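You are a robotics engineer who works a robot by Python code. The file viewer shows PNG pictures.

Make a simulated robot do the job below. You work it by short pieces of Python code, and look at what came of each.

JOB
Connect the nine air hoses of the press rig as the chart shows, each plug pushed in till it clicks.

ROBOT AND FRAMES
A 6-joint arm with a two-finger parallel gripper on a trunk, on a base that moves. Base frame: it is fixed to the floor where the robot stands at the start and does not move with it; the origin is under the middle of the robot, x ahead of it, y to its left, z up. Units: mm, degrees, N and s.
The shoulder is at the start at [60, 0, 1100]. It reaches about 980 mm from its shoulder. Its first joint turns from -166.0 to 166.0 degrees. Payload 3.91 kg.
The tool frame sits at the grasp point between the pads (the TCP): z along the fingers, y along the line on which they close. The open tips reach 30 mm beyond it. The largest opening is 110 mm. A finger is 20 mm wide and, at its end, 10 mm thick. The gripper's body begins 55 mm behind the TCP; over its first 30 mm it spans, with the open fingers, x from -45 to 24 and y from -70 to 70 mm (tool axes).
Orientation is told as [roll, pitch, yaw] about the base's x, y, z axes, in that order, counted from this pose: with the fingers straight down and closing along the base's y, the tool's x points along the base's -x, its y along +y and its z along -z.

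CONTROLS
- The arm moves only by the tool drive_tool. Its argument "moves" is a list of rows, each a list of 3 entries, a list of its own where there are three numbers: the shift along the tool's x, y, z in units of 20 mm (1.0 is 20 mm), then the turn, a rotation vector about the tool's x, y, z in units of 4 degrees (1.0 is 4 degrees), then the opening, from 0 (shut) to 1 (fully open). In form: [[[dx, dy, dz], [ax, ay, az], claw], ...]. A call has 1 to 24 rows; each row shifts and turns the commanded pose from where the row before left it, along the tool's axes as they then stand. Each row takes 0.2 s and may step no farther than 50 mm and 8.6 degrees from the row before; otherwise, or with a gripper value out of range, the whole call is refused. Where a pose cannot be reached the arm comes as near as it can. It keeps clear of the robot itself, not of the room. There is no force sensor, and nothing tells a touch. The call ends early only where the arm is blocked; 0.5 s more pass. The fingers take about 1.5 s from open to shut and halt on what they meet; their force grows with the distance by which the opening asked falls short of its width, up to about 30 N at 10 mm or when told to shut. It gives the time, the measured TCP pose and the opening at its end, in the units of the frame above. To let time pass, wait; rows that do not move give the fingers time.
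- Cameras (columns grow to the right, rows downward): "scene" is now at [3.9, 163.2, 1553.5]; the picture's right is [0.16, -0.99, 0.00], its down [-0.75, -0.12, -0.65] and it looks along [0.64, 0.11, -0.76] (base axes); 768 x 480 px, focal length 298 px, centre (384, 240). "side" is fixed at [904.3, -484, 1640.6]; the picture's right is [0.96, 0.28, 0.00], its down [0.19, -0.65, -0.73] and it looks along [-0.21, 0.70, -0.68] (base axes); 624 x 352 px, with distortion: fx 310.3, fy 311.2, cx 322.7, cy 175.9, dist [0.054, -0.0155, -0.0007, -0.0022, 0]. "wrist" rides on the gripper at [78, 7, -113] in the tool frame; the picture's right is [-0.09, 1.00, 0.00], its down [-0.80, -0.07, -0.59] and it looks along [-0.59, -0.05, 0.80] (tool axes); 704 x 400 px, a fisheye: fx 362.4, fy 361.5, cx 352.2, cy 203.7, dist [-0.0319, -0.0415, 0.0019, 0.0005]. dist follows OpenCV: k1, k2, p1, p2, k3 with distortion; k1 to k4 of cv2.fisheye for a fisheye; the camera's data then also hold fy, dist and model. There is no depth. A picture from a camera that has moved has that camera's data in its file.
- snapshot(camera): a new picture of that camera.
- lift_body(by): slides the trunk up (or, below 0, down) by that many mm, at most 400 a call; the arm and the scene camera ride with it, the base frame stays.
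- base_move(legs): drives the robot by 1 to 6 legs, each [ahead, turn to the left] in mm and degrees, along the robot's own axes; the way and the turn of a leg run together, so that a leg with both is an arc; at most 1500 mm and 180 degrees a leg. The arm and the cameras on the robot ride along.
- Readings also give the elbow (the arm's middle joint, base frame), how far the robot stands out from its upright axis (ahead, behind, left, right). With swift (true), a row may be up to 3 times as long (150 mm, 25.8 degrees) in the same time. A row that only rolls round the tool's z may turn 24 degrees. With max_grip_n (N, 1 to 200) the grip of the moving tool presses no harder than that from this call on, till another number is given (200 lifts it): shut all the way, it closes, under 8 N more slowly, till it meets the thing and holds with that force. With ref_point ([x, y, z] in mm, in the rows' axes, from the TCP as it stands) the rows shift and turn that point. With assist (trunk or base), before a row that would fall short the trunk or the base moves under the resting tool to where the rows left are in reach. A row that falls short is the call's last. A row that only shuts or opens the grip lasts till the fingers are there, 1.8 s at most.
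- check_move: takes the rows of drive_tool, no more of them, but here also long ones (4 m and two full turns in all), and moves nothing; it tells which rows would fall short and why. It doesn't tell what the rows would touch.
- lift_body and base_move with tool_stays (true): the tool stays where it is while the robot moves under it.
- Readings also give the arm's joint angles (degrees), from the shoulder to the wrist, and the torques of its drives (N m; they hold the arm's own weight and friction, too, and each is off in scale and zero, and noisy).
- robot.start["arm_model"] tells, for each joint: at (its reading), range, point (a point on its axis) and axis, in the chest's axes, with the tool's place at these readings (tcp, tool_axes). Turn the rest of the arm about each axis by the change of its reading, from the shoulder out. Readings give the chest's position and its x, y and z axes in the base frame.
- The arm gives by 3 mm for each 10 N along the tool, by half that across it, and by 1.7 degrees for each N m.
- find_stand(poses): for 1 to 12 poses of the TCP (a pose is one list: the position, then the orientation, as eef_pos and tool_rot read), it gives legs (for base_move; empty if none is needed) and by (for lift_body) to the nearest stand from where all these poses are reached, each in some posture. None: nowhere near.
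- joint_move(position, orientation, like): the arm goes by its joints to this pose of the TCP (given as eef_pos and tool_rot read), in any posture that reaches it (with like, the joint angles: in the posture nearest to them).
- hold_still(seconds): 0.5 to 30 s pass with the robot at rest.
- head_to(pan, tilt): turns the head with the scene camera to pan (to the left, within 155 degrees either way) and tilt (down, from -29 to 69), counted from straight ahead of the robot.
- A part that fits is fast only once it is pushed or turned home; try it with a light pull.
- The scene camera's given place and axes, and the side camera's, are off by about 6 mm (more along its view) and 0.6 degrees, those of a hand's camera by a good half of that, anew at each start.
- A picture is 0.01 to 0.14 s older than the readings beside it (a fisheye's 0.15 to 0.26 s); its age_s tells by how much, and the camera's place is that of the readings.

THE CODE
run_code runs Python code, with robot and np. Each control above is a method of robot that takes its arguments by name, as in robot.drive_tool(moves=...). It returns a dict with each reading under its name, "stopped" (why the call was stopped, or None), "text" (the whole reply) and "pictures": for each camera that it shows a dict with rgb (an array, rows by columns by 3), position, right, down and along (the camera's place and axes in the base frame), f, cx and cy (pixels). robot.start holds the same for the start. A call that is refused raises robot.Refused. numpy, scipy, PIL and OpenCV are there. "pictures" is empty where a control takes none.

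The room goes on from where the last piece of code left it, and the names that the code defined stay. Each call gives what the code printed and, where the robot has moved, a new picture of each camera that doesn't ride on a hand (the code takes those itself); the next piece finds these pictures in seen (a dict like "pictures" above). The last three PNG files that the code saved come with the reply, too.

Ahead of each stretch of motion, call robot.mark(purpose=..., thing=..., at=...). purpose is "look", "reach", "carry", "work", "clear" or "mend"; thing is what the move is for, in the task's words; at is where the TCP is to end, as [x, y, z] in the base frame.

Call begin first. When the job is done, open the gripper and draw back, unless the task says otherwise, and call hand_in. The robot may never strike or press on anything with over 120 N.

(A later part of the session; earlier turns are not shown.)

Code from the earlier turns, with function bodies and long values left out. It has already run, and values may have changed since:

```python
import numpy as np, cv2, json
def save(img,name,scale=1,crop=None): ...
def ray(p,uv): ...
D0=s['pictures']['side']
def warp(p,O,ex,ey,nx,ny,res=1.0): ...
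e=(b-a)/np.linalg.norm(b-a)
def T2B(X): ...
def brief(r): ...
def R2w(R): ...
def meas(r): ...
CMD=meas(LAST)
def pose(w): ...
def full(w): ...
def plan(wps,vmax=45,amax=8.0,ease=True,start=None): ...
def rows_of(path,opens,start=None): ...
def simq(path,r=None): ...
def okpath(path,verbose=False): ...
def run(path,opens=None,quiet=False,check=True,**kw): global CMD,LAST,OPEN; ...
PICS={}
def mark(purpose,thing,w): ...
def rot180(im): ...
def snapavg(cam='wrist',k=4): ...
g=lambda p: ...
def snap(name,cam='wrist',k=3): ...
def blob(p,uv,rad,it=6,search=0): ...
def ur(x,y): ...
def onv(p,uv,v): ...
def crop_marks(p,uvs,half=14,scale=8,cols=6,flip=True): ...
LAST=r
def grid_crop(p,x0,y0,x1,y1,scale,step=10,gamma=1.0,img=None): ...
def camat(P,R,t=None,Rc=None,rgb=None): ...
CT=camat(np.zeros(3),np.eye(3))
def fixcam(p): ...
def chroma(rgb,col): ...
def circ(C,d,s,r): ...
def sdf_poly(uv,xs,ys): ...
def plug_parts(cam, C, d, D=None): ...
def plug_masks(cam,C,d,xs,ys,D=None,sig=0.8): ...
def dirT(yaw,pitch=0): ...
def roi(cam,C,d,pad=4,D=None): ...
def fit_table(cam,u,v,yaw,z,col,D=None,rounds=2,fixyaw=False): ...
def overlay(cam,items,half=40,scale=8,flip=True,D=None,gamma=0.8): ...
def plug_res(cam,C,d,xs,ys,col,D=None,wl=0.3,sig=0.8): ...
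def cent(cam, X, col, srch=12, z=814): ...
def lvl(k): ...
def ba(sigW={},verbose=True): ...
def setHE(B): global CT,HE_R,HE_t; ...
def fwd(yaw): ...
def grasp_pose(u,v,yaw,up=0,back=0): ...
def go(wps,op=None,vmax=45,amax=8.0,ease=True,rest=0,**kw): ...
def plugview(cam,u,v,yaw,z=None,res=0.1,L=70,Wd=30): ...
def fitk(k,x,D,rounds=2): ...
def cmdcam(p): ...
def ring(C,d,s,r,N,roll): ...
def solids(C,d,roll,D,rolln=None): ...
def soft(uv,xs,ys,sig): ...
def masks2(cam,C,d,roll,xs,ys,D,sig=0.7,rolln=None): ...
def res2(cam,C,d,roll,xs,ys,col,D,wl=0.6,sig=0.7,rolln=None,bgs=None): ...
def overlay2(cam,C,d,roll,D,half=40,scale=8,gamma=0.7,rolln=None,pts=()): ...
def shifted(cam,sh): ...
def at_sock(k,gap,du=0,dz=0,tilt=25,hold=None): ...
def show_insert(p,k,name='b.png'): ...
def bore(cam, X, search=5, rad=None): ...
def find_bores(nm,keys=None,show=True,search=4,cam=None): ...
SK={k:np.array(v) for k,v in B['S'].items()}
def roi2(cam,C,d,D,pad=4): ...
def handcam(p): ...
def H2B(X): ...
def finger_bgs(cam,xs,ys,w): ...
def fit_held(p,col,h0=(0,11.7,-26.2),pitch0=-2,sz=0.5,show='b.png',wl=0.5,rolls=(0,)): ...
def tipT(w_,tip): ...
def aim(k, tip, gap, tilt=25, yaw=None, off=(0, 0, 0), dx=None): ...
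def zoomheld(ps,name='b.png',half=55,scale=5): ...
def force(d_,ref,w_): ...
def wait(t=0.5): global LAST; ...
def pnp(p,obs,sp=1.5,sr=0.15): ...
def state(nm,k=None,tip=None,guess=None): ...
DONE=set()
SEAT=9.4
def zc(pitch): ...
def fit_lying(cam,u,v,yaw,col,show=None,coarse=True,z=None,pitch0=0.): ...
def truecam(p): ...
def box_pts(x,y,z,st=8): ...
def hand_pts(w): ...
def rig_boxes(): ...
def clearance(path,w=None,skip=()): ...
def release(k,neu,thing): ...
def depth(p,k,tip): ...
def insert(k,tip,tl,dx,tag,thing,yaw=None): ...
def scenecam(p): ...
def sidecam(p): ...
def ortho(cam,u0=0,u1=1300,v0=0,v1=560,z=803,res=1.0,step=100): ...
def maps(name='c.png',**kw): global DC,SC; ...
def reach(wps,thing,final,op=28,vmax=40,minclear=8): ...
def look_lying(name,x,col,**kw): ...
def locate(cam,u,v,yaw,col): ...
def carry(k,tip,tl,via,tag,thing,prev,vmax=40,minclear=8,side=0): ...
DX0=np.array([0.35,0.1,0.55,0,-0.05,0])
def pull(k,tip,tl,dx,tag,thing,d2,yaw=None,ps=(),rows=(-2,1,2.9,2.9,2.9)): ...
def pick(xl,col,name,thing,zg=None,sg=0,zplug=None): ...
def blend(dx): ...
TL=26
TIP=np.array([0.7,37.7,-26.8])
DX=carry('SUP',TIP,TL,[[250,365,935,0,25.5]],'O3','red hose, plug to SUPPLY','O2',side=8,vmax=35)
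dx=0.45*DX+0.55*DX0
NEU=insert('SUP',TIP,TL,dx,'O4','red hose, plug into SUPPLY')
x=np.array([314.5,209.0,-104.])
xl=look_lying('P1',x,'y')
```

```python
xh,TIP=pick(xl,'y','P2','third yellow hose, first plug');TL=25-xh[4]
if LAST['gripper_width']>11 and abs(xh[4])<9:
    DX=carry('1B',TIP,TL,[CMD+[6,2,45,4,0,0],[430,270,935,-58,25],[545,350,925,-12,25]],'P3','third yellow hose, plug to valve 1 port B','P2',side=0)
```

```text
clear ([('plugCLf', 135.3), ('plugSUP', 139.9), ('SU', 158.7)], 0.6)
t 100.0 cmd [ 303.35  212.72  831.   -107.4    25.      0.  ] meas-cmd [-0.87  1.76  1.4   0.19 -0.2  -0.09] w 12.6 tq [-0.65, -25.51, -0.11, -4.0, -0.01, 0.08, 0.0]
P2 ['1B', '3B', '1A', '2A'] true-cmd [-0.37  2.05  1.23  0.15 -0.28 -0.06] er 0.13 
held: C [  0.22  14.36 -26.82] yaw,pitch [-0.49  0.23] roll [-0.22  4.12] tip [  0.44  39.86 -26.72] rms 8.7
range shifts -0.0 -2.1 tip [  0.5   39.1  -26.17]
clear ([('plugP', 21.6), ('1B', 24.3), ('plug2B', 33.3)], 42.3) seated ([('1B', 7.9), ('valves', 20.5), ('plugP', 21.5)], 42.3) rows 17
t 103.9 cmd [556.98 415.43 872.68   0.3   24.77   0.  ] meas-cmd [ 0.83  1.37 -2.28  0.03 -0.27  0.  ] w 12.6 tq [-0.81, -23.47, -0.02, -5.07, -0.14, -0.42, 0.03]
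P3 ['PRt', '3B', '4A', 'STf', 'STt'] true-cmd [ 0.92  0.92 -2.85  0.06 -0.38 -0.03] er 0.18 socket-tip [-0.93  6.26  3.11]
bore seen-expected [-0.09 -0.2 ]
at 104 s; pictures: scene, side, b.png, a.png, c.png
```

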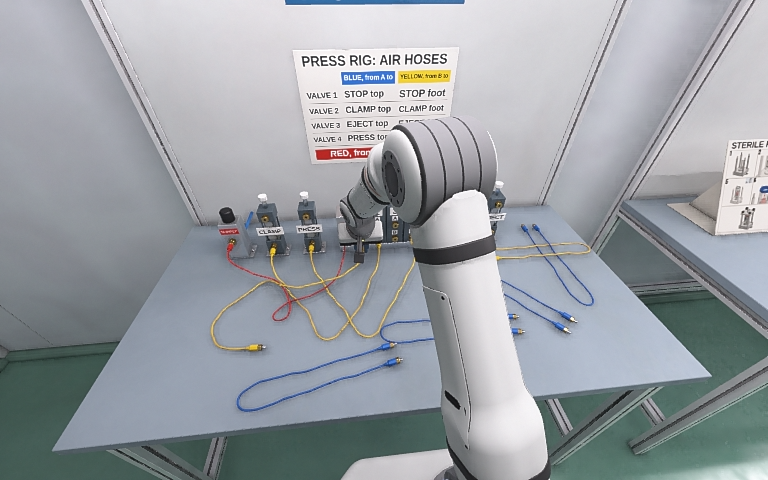

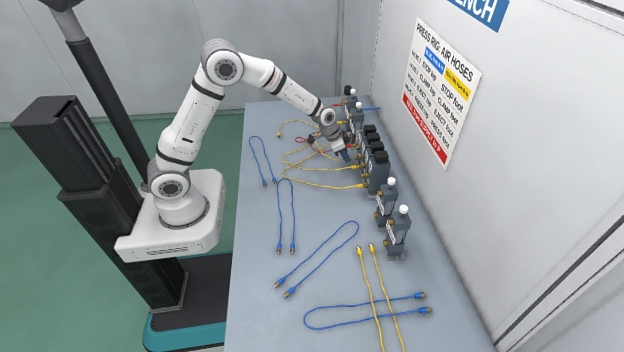

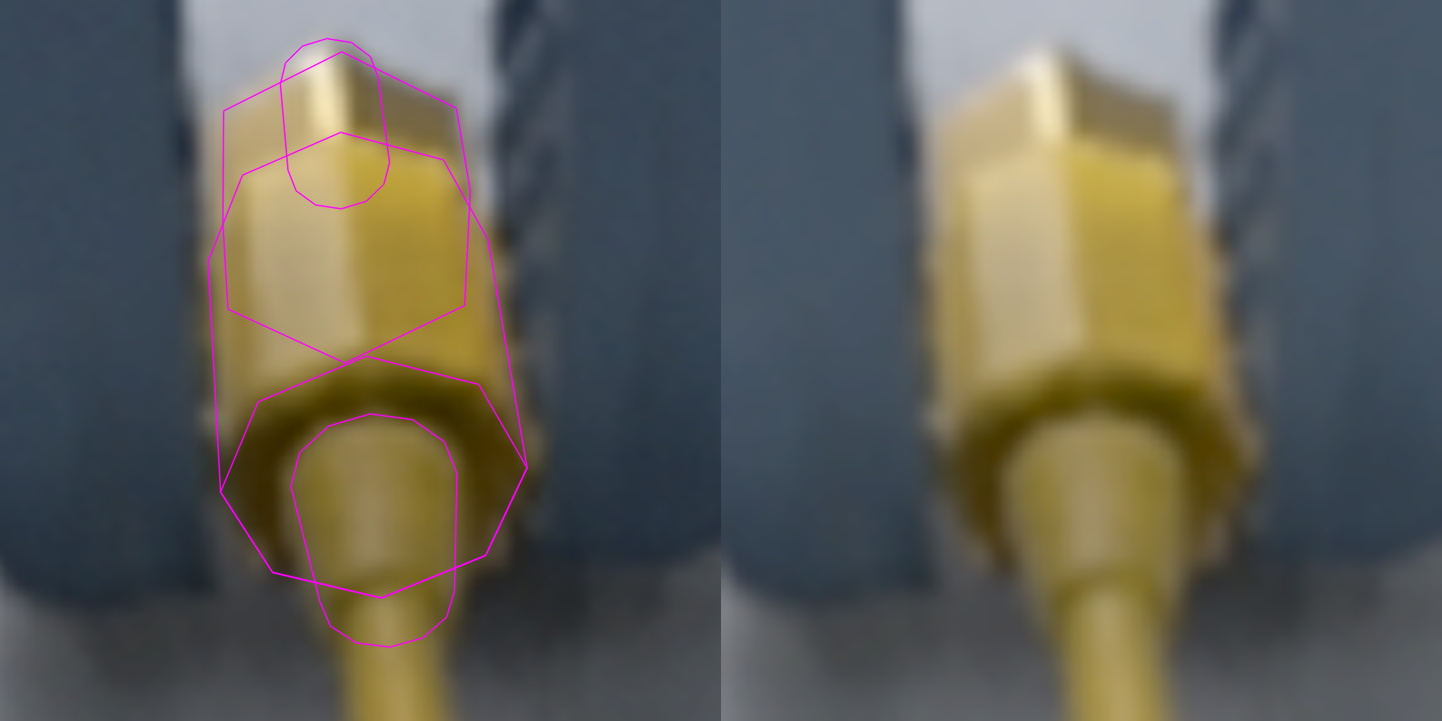

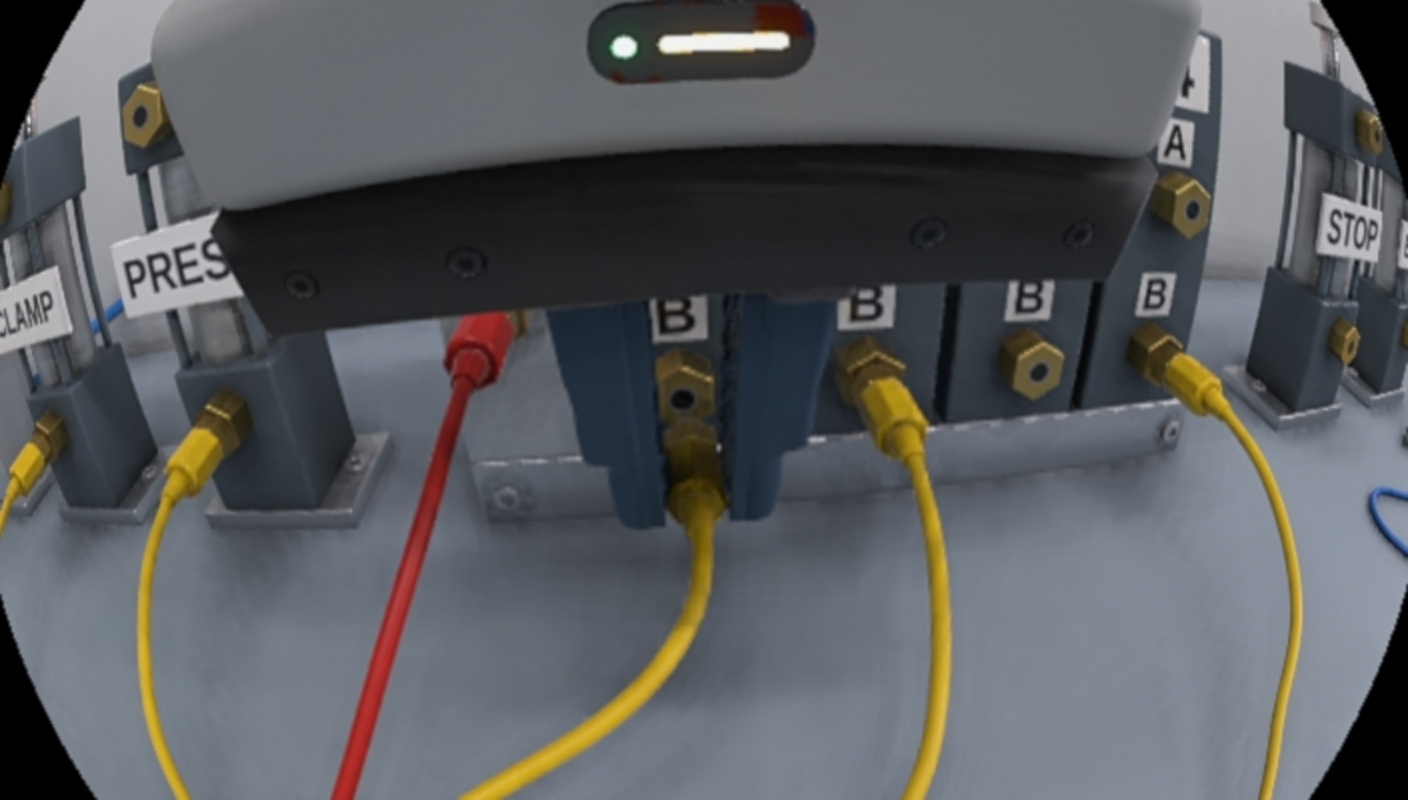

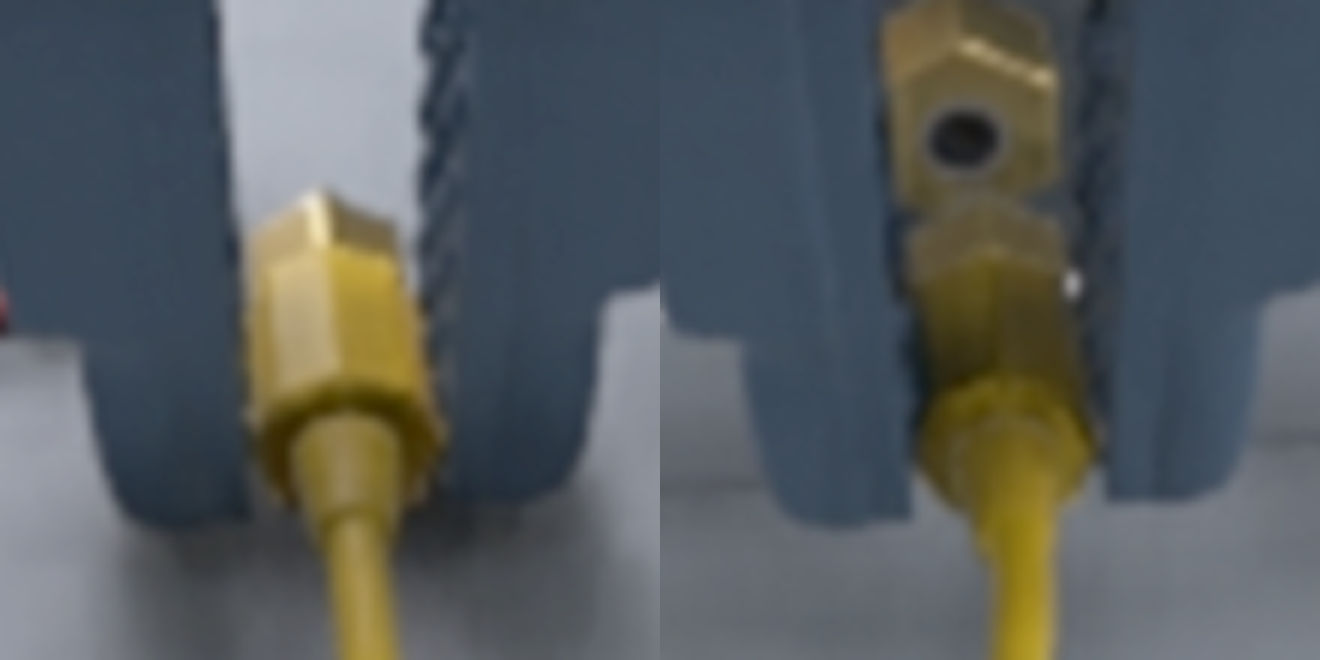

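```python
def blend(dx): return 0.22*dx+0.78*DX0
TIP=TIP+[0.15,0,-0.4]
NEU=insert('1B',TIP,TL,blend(DX),'P4','third yellow hose, plug into valve 1 port B');print(NEU)
maps()
```

```text
P4a ['PRt', '3B', '4A', 'STf'] true-cmd [ 0.75 -3.01 -0.67  0.08 -0.42 -0.1 ] er 0.11 socket-tip [-0.24 -4.57  0.67]
t 106.3 cmd [556.23 439.55 873.28   0.29  24.89   0.01] meas-cmd [ 1.34 -6.51 -0.18  0.2  -0.79 -0.1 ] w 12.5 tq [2.68, -25.94, -0.14, -10.96, -0.59, -2.81, 0.0]
P4b ['PRt', '3B', '4A', 'STf'] true-cmd [ 0.95 -6.49 -0.45  0.16 -0.85 -0.16] er 0.13 socket-tip [ -0.36 -10.29   0.74]
t 107.4 cmd [556.76 429.72 871.79   0.3   24.82   0.  ] meas-cmd [0.54 3.22 1.41 0.17 0.48 0.09] w 12.6 tq [-0.33, -23.19, -0.13, -3.74, -0.05, 0.37, 0.05]
P4c ['PRt', '3B', '4A', 'STf'] true-cmd [0.54 2.78 0.34 0.17 0.44 0.03] er 0.19 socket-tip [ -0.38 -10.29   0.61]
depth home 10.29, under pull 10.29
[556.75 432.62 871.79   0.3   24.82   0.  ]
at 107 s; pictures: scene, side, b.png, c.png
```

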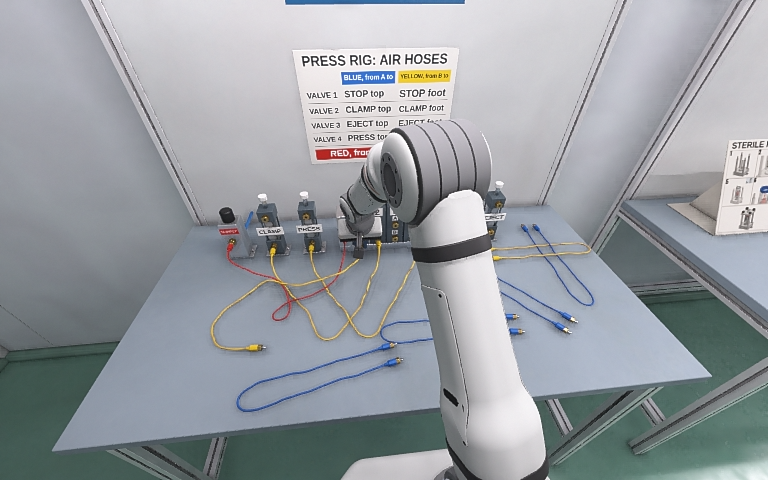

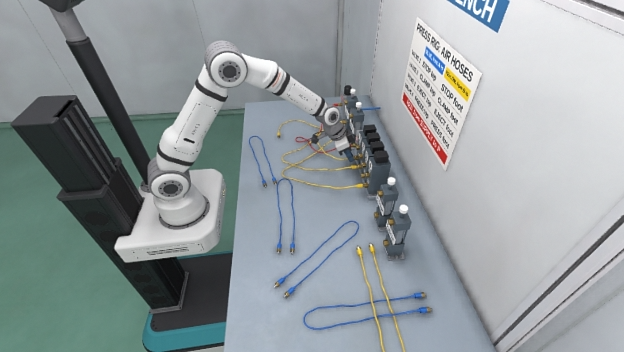

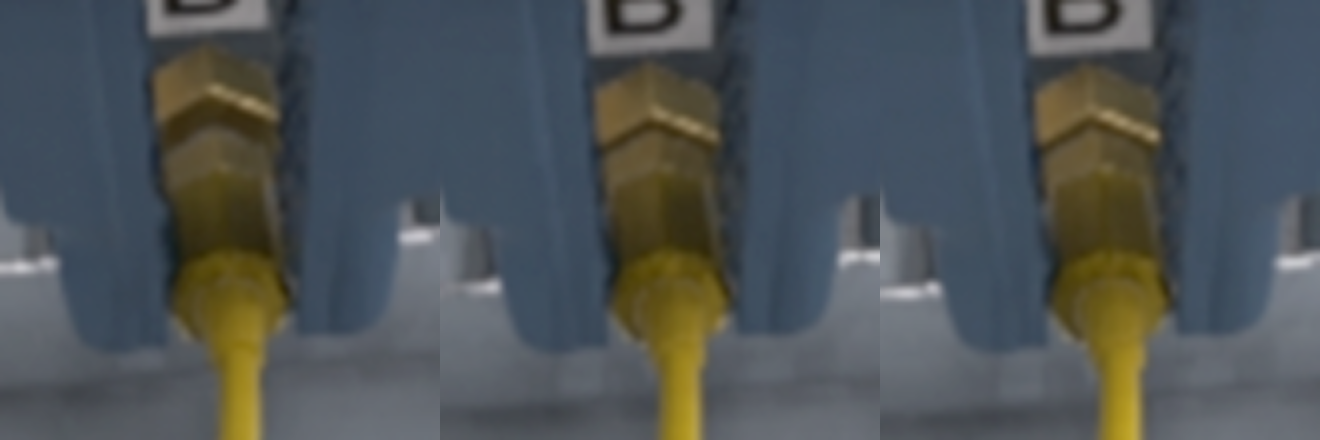

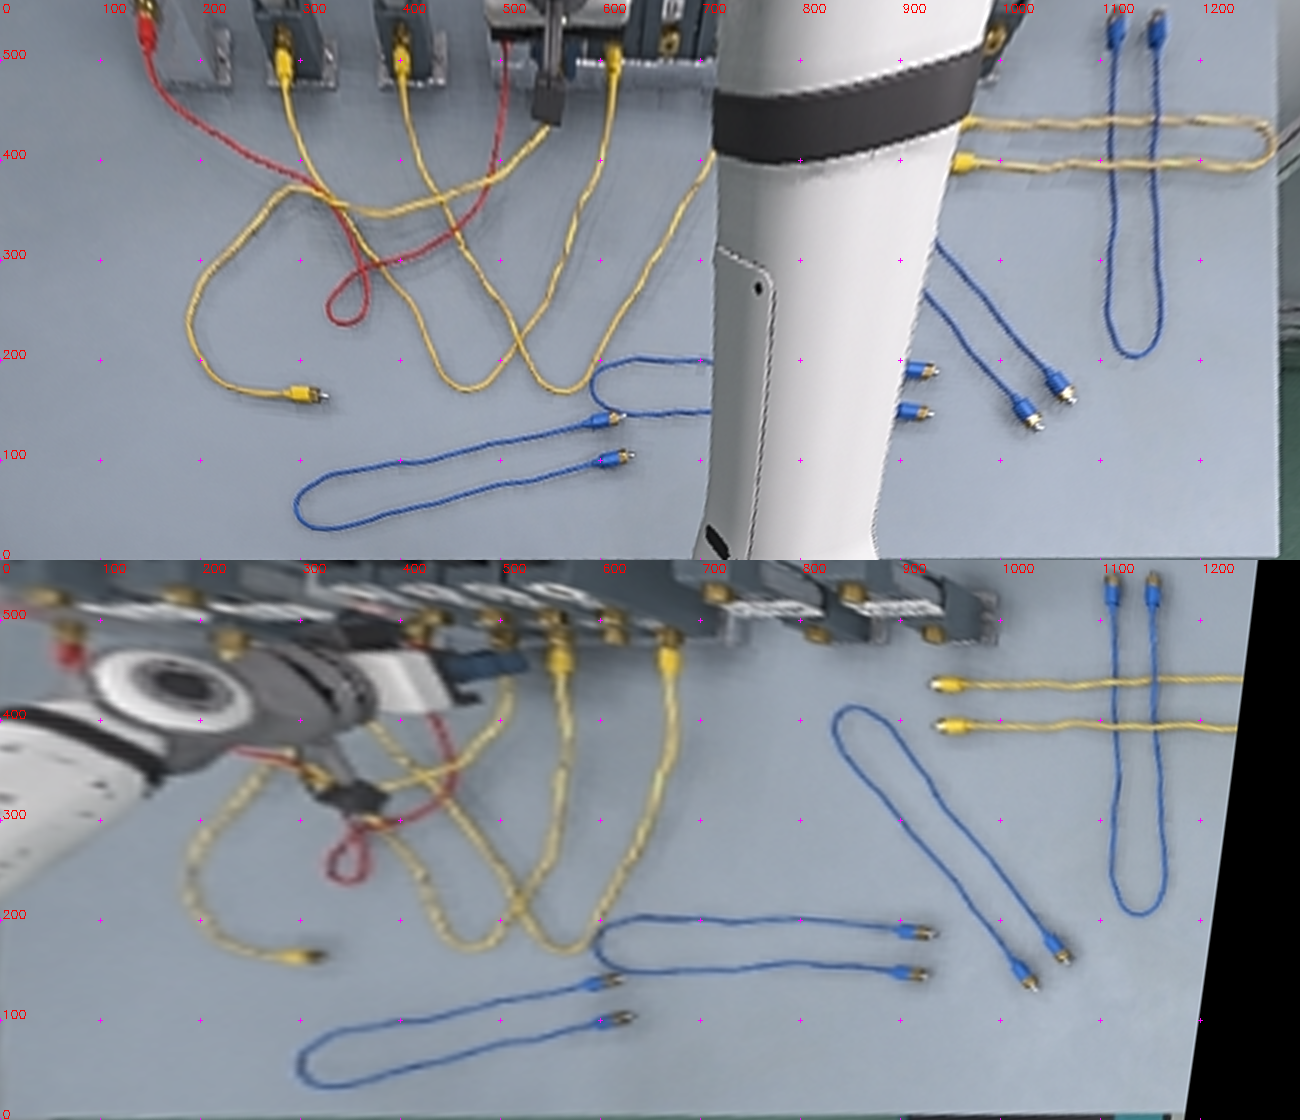

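```python
x=locate(SC,300,166,-95,'y')
release('1B',NEU,'third yellow hose, plug in valve 1 port B')
reach([NEU+[0,-18,32,0,0,0],[490,340,950,-22,25],[360,225,920,-70,25],grasp_pose(*x,up=28,back=8)],'third yellow hose, second plug',grasp_pose(*x),vmax=45)
xl=look_lying('Q1',x,'y')
```

```text
located [299.99 164.01 -95.  ]
clear ([('plugP', 21.4), ('1A', 44.2), ('plug1B', 45.1)], 28.6) rows 15
t 111.9 cmd [280.47 165.72 859.   -95.    25.     0.  ] meas-cmd [-2.24  1.55  0.4  -0.21  0.   -0.09] w 27.9 tq [-0.38, -26.9, -0.06, -4.84, -0.06, 0.29, -0.04]
Q1 ['PRt', '1A', '2A'] true-cmd [-1.62  2.74 -0.22  0.1   0.03 -0.11] er 0.14 
lying [303.09 164.41 -92.3   -0.19  12.62  16.22] rms 11.7
at 112 s; pictures: scene, side, b.png, a.png
```

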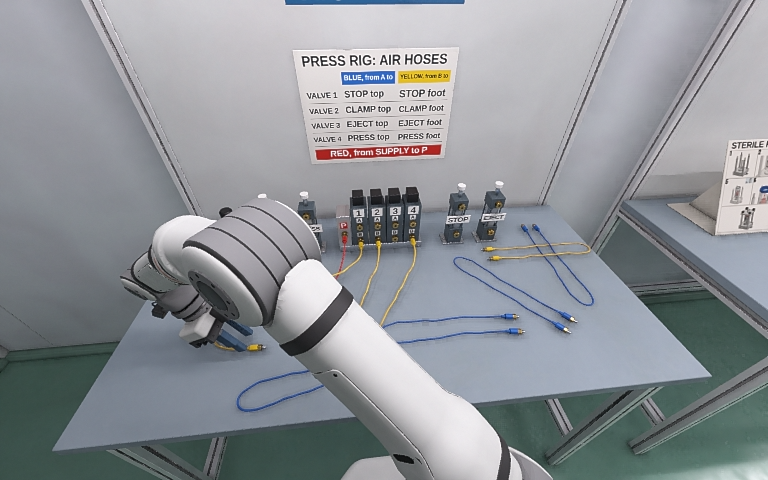

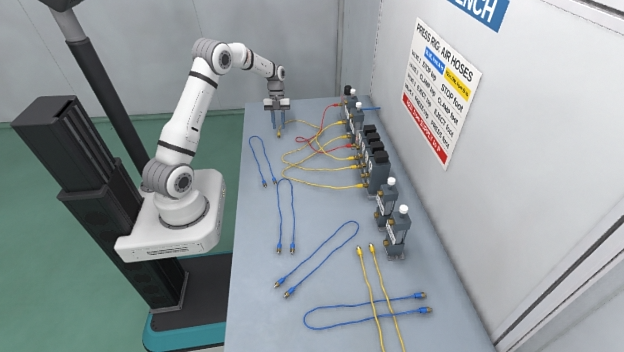

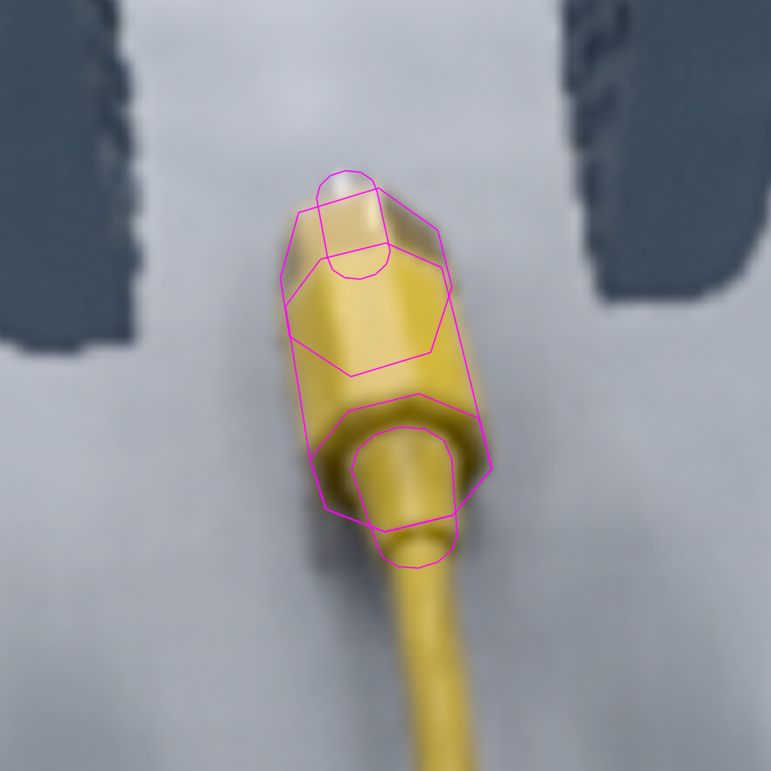

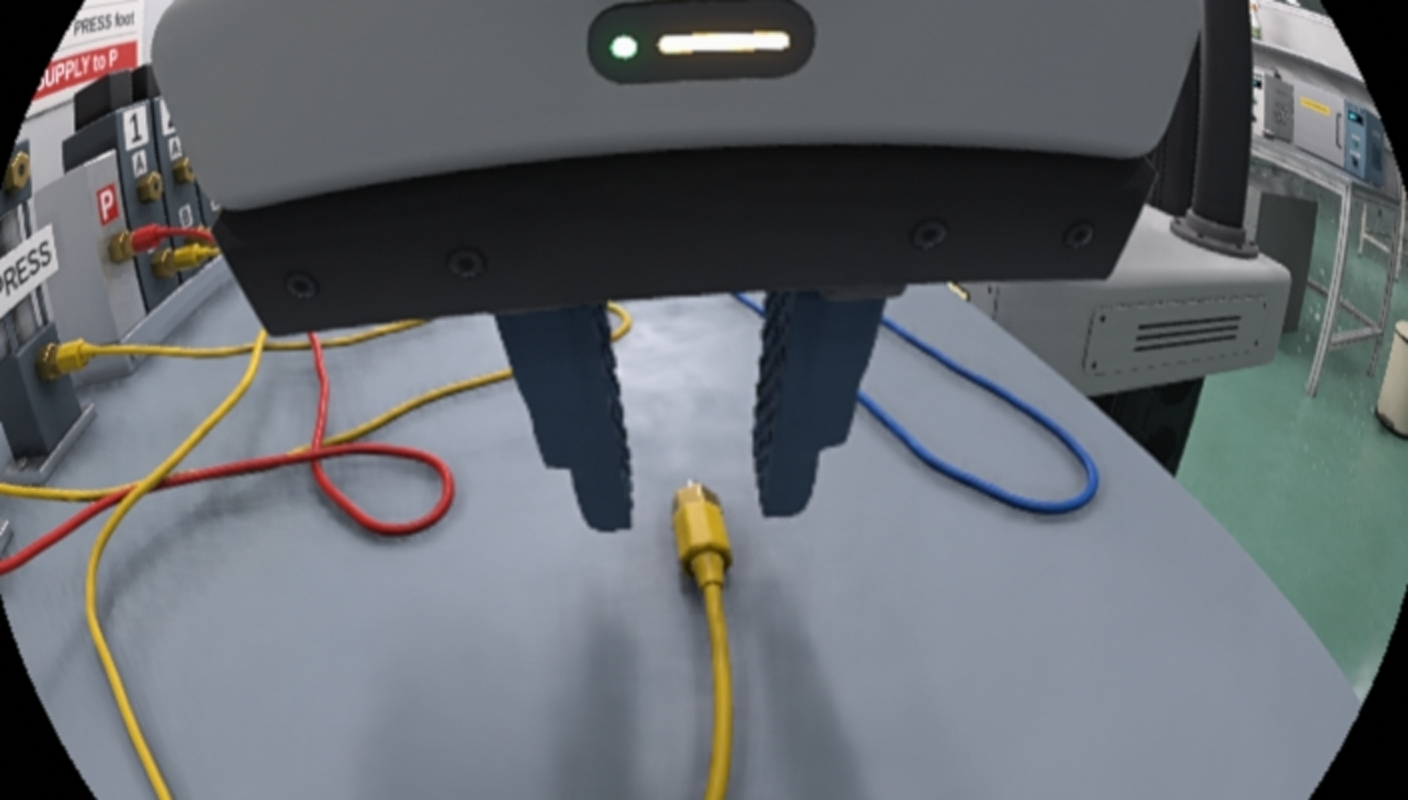

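```python
xh,TIP=pick(xl,'y','Q2','third yellow hose, second plug');TL=25-xh[4]
via=[CMD+[4,4,55,3,0,0],[430,215,1020,-62,25],[660,270,1030,-28,25],[820,345,945,-5,25]]
print(okpath(plan(via+[aim('STf',TIP,7,TL)],42),True))
if LAST['gripper_width']>11 and abs(xh[4])<9:
    DX=carry('STf',TIP,TL,via,'Q3','third yellow hose, plug to STOP foot','Q2',side=-3,vmax=42)
```

```text
clear ([('plugSUP', 193.0), ('plugCLf', 194.3), ('SUP', 225.8)], 0.6)
t 114.0 cmd [291.15 164.78 831.   -92.3   25.     0.  ] meas-cmd [-1.59  1.11  0.3  -0.03  0.1   0.09] w 12.1 tq [-1.19, -24.07, 0.04, -3.56, 0.07, 0.25, -0.02]
Q2 ['1A'] true-cmd [-1.87  1.49 -0.01  0.04  0.08  0.04] er 0.01 
held: C [  0.38  14.49 -26.26] yaw,pitch [-1.27 -0.76] roll [16.8  16.63] tip [  0.95  39.98 -26.6 ] rms 10.4
range shifts -0.3 -1.8 tip [  0.5   39.2  -26.05]
rows 21 qmin [-55.41  -0.08  86.38 -28.72  21.91 -33.22] qmax [ 16.47  41.44 119.59  19.46  79.1  153.62] dq [ 7.26  5.96  5.08  7.69  5.21 15.53] err 0.0
True
clear ([('STf', 24.5), ('STt', 29.9), ('ST', 33.5)], 41.5) seated ([('STf', 8.1), ('STt', 13.5), ('ST', 17.1)], 41.5) rows 21
t 118.7 cmd [851.51 416.27 871.83   0.3   25.76   0.  ] meas-cmd [ 0.03 -2.25  0.37  0.07  0.14  0.09] w 12.1 tq [-0.83, -23.25, 0.07, -4.87, 0.16, -0.43, -0.08]
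Q3 ['3B', '2A', '3A', '4A', 'EJf'] true-cmd [-0.33 -2.7   0.55  0.1   0.01  0.13] er 0.08 socket-tip [ 0.42  9.7  -0.56]
bore seen-expected [-0.49 -0.  ]
at 119 s; pictures: scene, side, b.png, a.png, c.png
```

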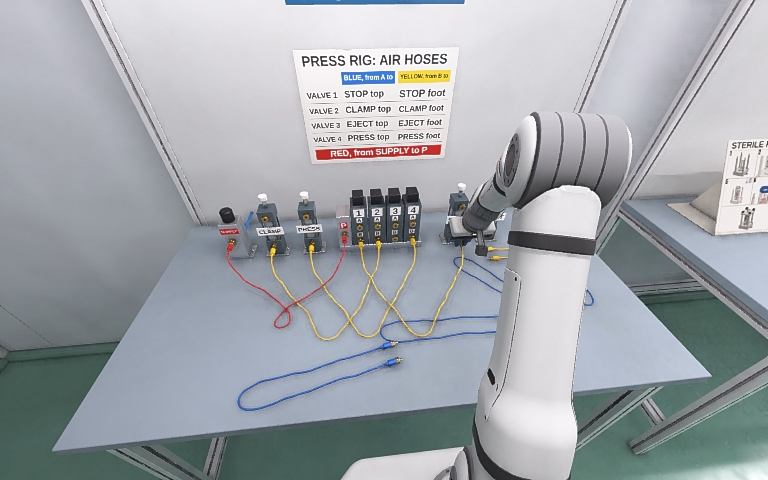

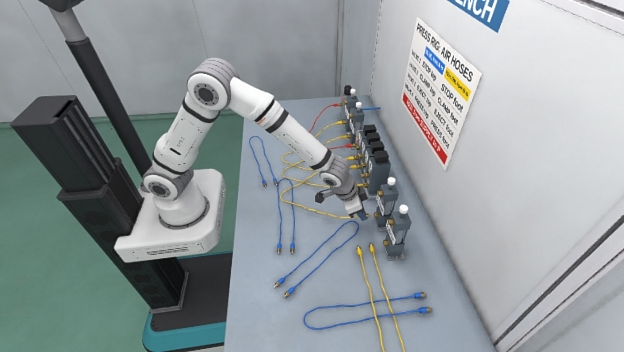

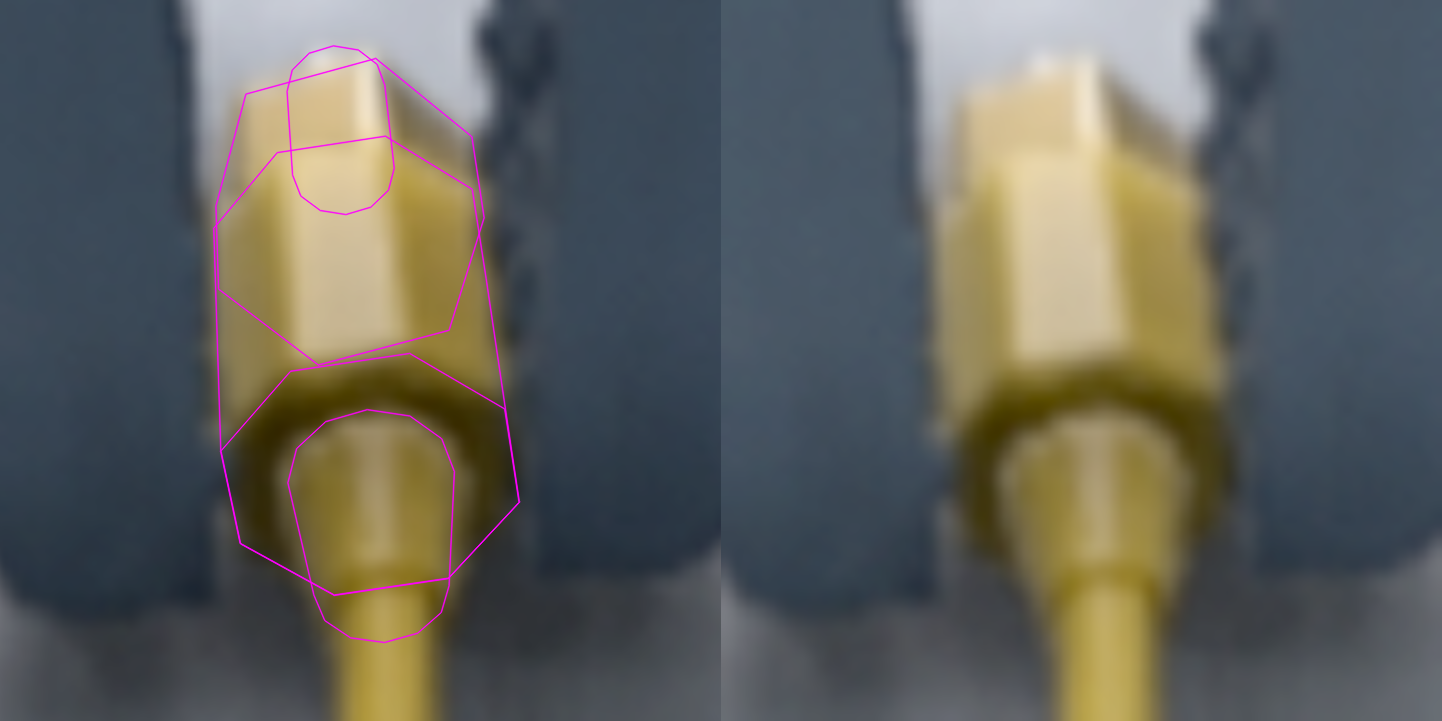

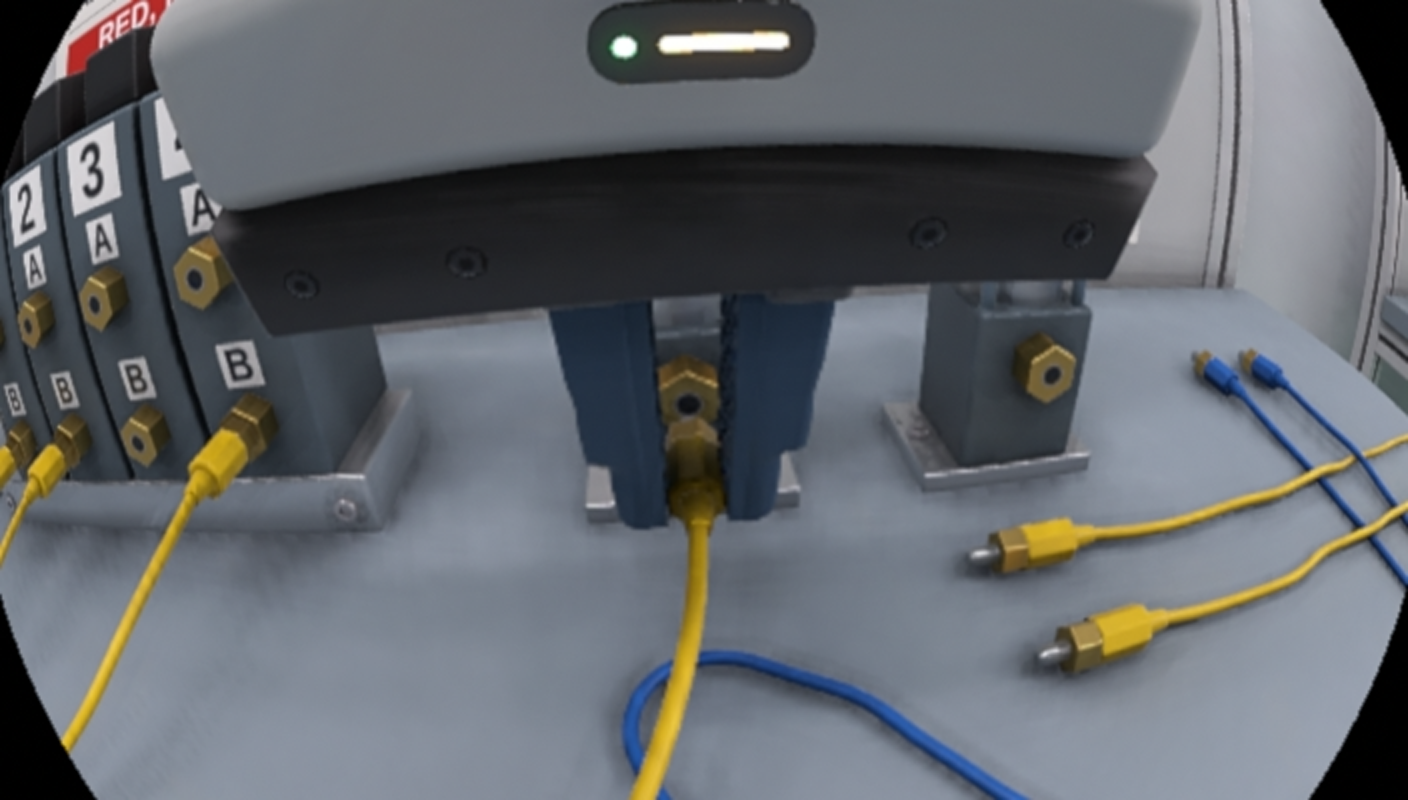

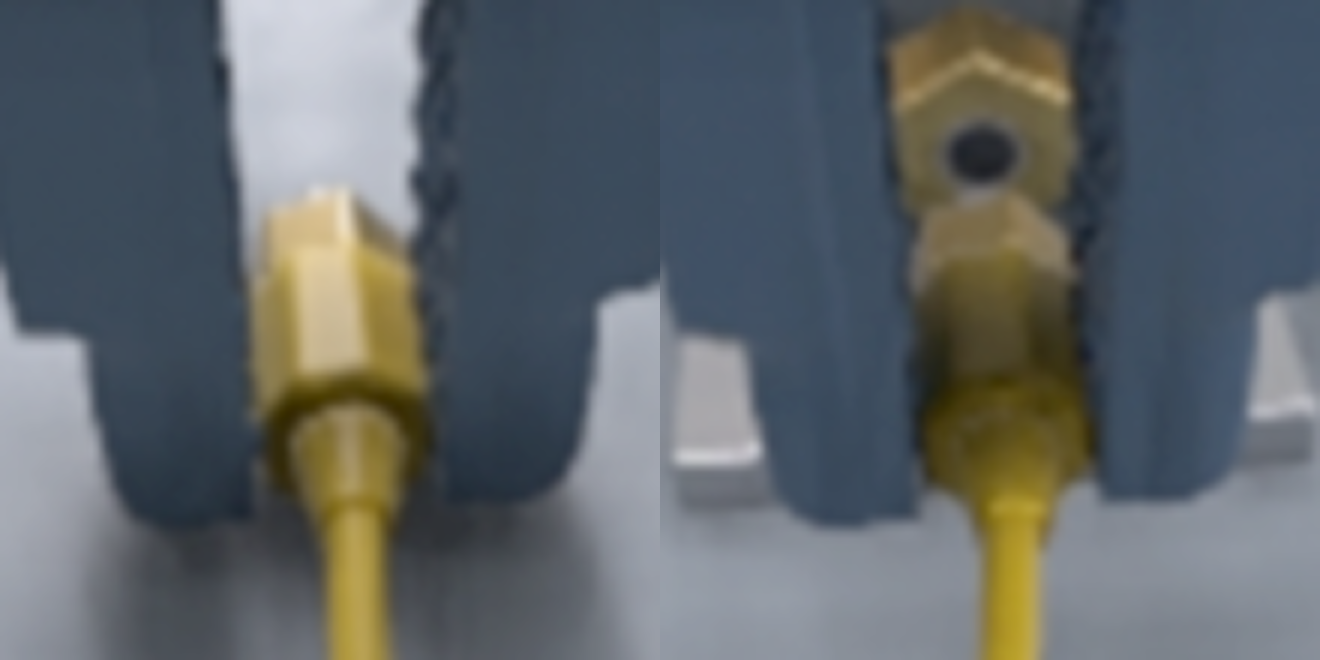

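```python
TIP=TIP+[0.15,0,-0.3]
NEU=insert('STf',TIP,TL,blend(DX),'Q4','third yellow hose, plug into STOP foot');print(NEU)
def ontool(uv,axis,val):
    d=ray(CT,uv);return CT['position']+d*(val-CT['position'][axis])/d[axis]
for q in [(273,334),(1108,276),(214,232),(1156,174),(230,208),(1130,156),(152,60),(1201,10)]: print(q,'z=-55:',ontool(ur(*q),2,-55),'x=24:',ontool(ur(*q),0,24))
cam=truecam(PICS['Q3'])
for nm,x0 in (('y4a',(956,435,87)),('y4b',(960,393,87))): print(nm,fit_lying(cam,*x0,'y'))
save(np.hstack([cv2.resize(D0['rgb'][0:72,140:212],None,fx=9,fy=9,interpolation=cv2.INTER_CUBIC),cv2.resize(PICS['D1']['rgb'][25:97,175:247],None,fx=9,fy=9,interpolation=cv2.INTER_CUBIC)]),'a.png')
im=warp(truecam(PICS['I2']) if 'true' in PICS['I2'] else cmdcam(PICS['I2']),T2B([880,472,1000]),e,[0,0,-1],600,800,0.25)
for u_ in range(880,1030,10): cv2.line(im,(int((u_-880)*4),0),(int((u_-880)*4),10),(255,0,0),1);cv2.putText(im,str(u_),(int((u_-880)*4)-10,22),0,0.35,(255,0,0),1)
for z_ in range(810,1000,10): cv2.putText(im,str(z_),(0,int((1000-z_)*4)+4),0,0.35,(255,0,0),1)
save(im,'c.png')
```

```text
Q4a ['3B', '3A', '4A', 'EJf'] true-cmd [ 0.84 -4.86  0.22  0.39 -0.18  0.31] er 0.09 socket-tip [-0.22 -3.59  0.43]
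t 121.1 cmd [851.03 441.18 871.58   0.28  25.79  -0.03] meas-cmd [ 1.43 -6.63  0.32  0.23 -0.99  0.21] w 12.2 tq [-3.01, -23.45, -0.02, -11.66, 0.64, -3.48, 0.11]
Q4b ['3B', '3A', '4A', 'EJf'] true-cmd [ 1.04 -8.1   0.81  0.29 -1.07  0.36] er 0.11 socket-tip [-0.42 -9.35  0.45]
t 122.2 cmd [851.35 429.61 871.14   0.3   25.81   0.  ] meas-cmd [0.35 2.54 0.06 0.37 0.39 0.09] w 12.2 tq [1.26, -21.88, 0.01, -3.69, -0.11, 0.02, 0.03]
Q4c ['3B', '3A', '4A', 'EJf'] true-cmd [0.67 2.69 0.43 0.31 0.33 0.16] er 0.09 socket-tip [-0.42 -9.21  0.3 ]
depth home 9.35, under pull 9.21
[851.34 432.51 871.14   0.3   25.81   0.  ]
(273, 334) z=-55: [ 23.14  53.28 -55.  ] x=24: [ 24.    52.55 -55.88]
(1108, 276) z=-55: [ 23.03 -53.73 -55.  ] x=24: [ 24.   -52.71 -55.99]
(214, 232) z=-55: [ -1.41  74.81 -55.  ] x=24: [ 24.    52.89 -73.06]
(1156, 174) z=-55: [ -1.81 -79.84 -55.  ] x=24: [ 24.   -52.85 -73.25]
(230, 208) z=-55: [ -7.15  73.99 -55.  ] x=24: [ 24.    49.19 -75.67]
(1130, 156) z=-55: [ -6.46 -76.54 -55.  ] x=24: [ 24.   -47.59 -75.37]
(152, 60) z=-55: [-114.65  167.94  -55.  ] x=24: [ 24.    51.59 -96.03]
(1201, 10) z=-55: [-117.22 -193.68  -55.  ] x=24: [ 24.   -50.92 -96.25]
lying [952.98 435.43  91.26   1.15   7.3    3.21] rms 11.2
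y4a [952.98 435.43  91.26   1.15   7.3    3.21]
lying [957.18 393.99  91.71   0.91  11.42   9.62] rms 11.3
y4b [957.18 393.99  91.71   0.91  11.42   9.62]
at 122 s; pictures: scene, side, b.png, a.png, c.png
```

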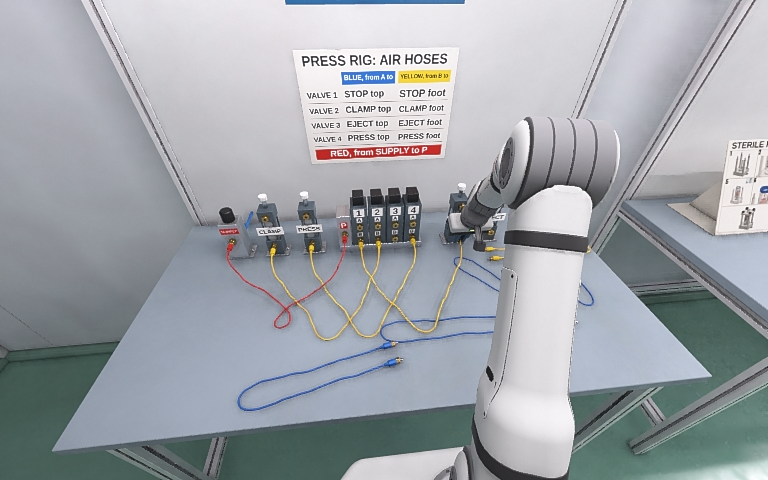

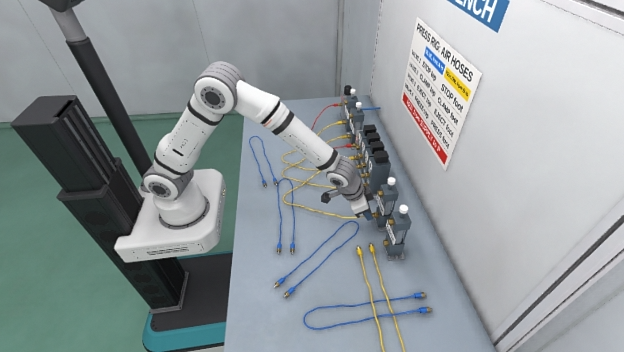

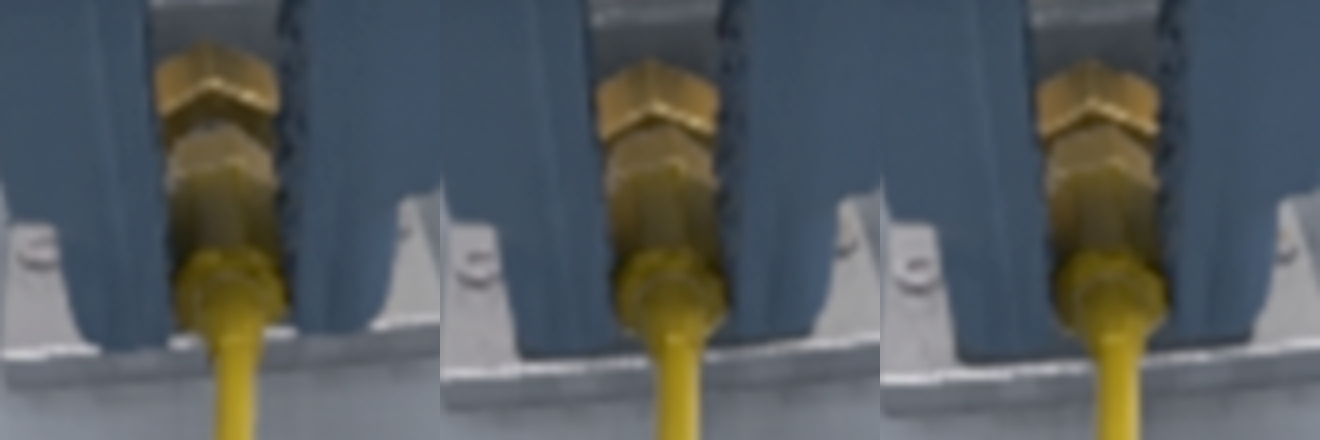

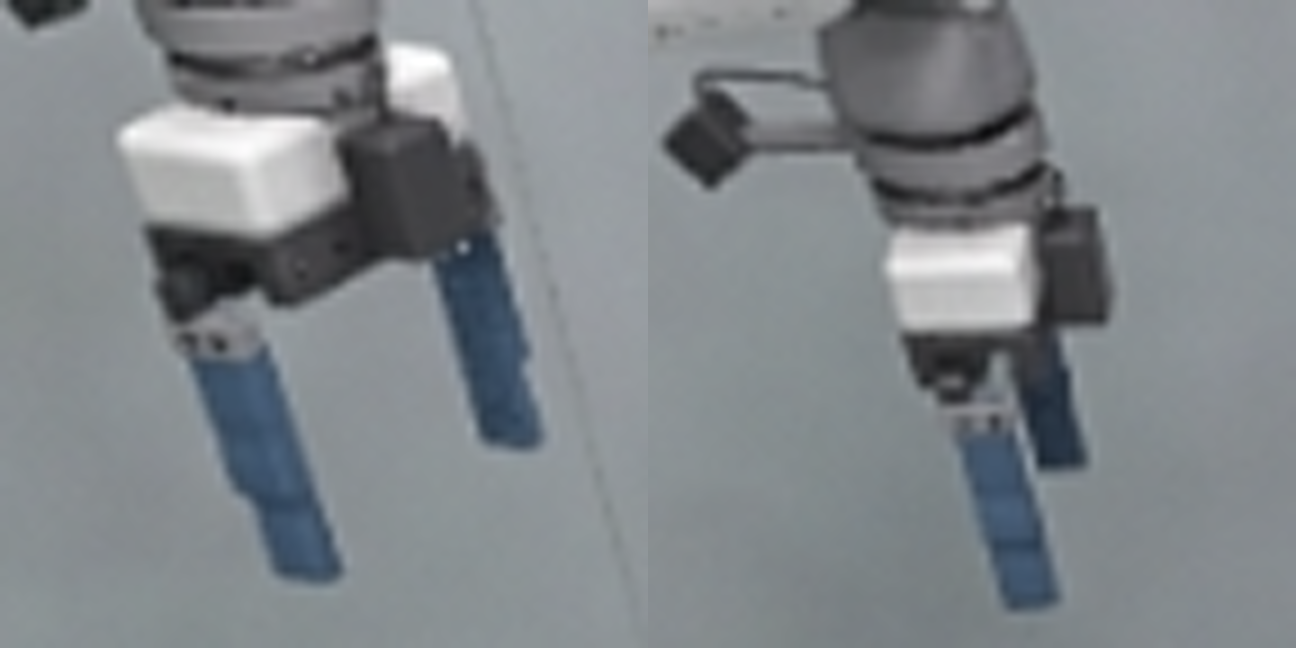

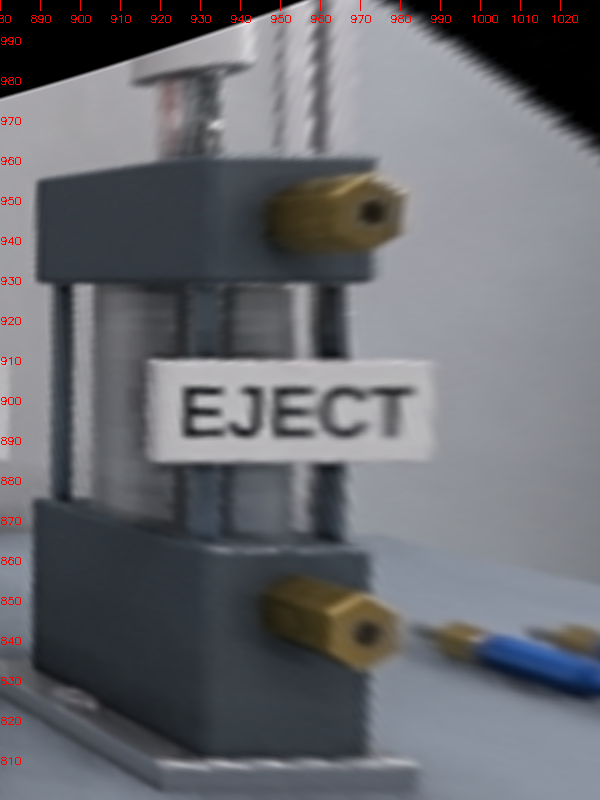

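```python
BODY=np.vstack([box_pts((-45,-24),(-20,20),(-102,-58),6),box_pts((-25,25),(-54,54),(-100,-55),5),box_pts((-36,36),(-36,36),(-130,-100)),box_pts((66,116),(-16,30),(-152,-100)),box_pts((-48,48),(-55,55),(-255,-130),14)])
def rig_boxes():
    bx={'valves':((488,476,790),(740,565,1012)),'valvebase':((486,470,790),(742,570,826)),'wall':((-500,652,0),(2000,700,2000))}
    for k in('CLf','PRf','STf','EJf','SUP'):
        u_,v_,_=SK[k];hw=26 if k=='SUP' else 21
        bx[k[:2]]=((u_-hw,v_+14,790),(u_+hw,v_+75,1030));bx[k[:2]+'pl']=((u_-34,v_+8,790),(u_+34,v_+85,808))
        if k!='SUP': bx[k[:2]+'lab']=((u_-37,v_+13,884),(u_+37,v_+17,911))
    for k,X in SK.items(): bx[k]=(X-[8.5,0,9.5],X+[8.5,15,9.5])
    for k in DONE: bx['plug'+k]=(SK[k]-[7,34,7],SK[k]+[7,0,7])
    return bx
x=np.array([957.5,393.8,91.])
release('STf',NEU,'third yellow hose, plug in STOP foot')
reach([NEU+[0,-18,30,0,0,0],[915,372,915,45,25],grasp_pose(*x,up=28,back=8)],'fourth yellow hose, first plug',grasp_pose(*x),vmax=45)
xl=look_lying('R1',x,'y')
```

```text
clear ([('EJt', 20.3), ('EJlab', 27.8), ('EJ', 28.4)], 28.6) rows 14
t 126.6 cmd [977.1  394.14 859.    91.    25.     0.  ] meas-cmd [ 0.79  1.84 -2.5   0.07  0.    0.09] w 28.2 tq [-0.99, -29.81, 0.11, -5.28, 0.3, 0.21, 0.05]
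R1 ['EJf'] true-cmd [ 1.16  2.89 -2.31  0.05 -0.    0.08] er 0.01 
lying [957.16 394.53  90.91  -2.38  16.94  16.43] rms 12.9
at 127 s; pictures: scene, side, b.png, a.png
```

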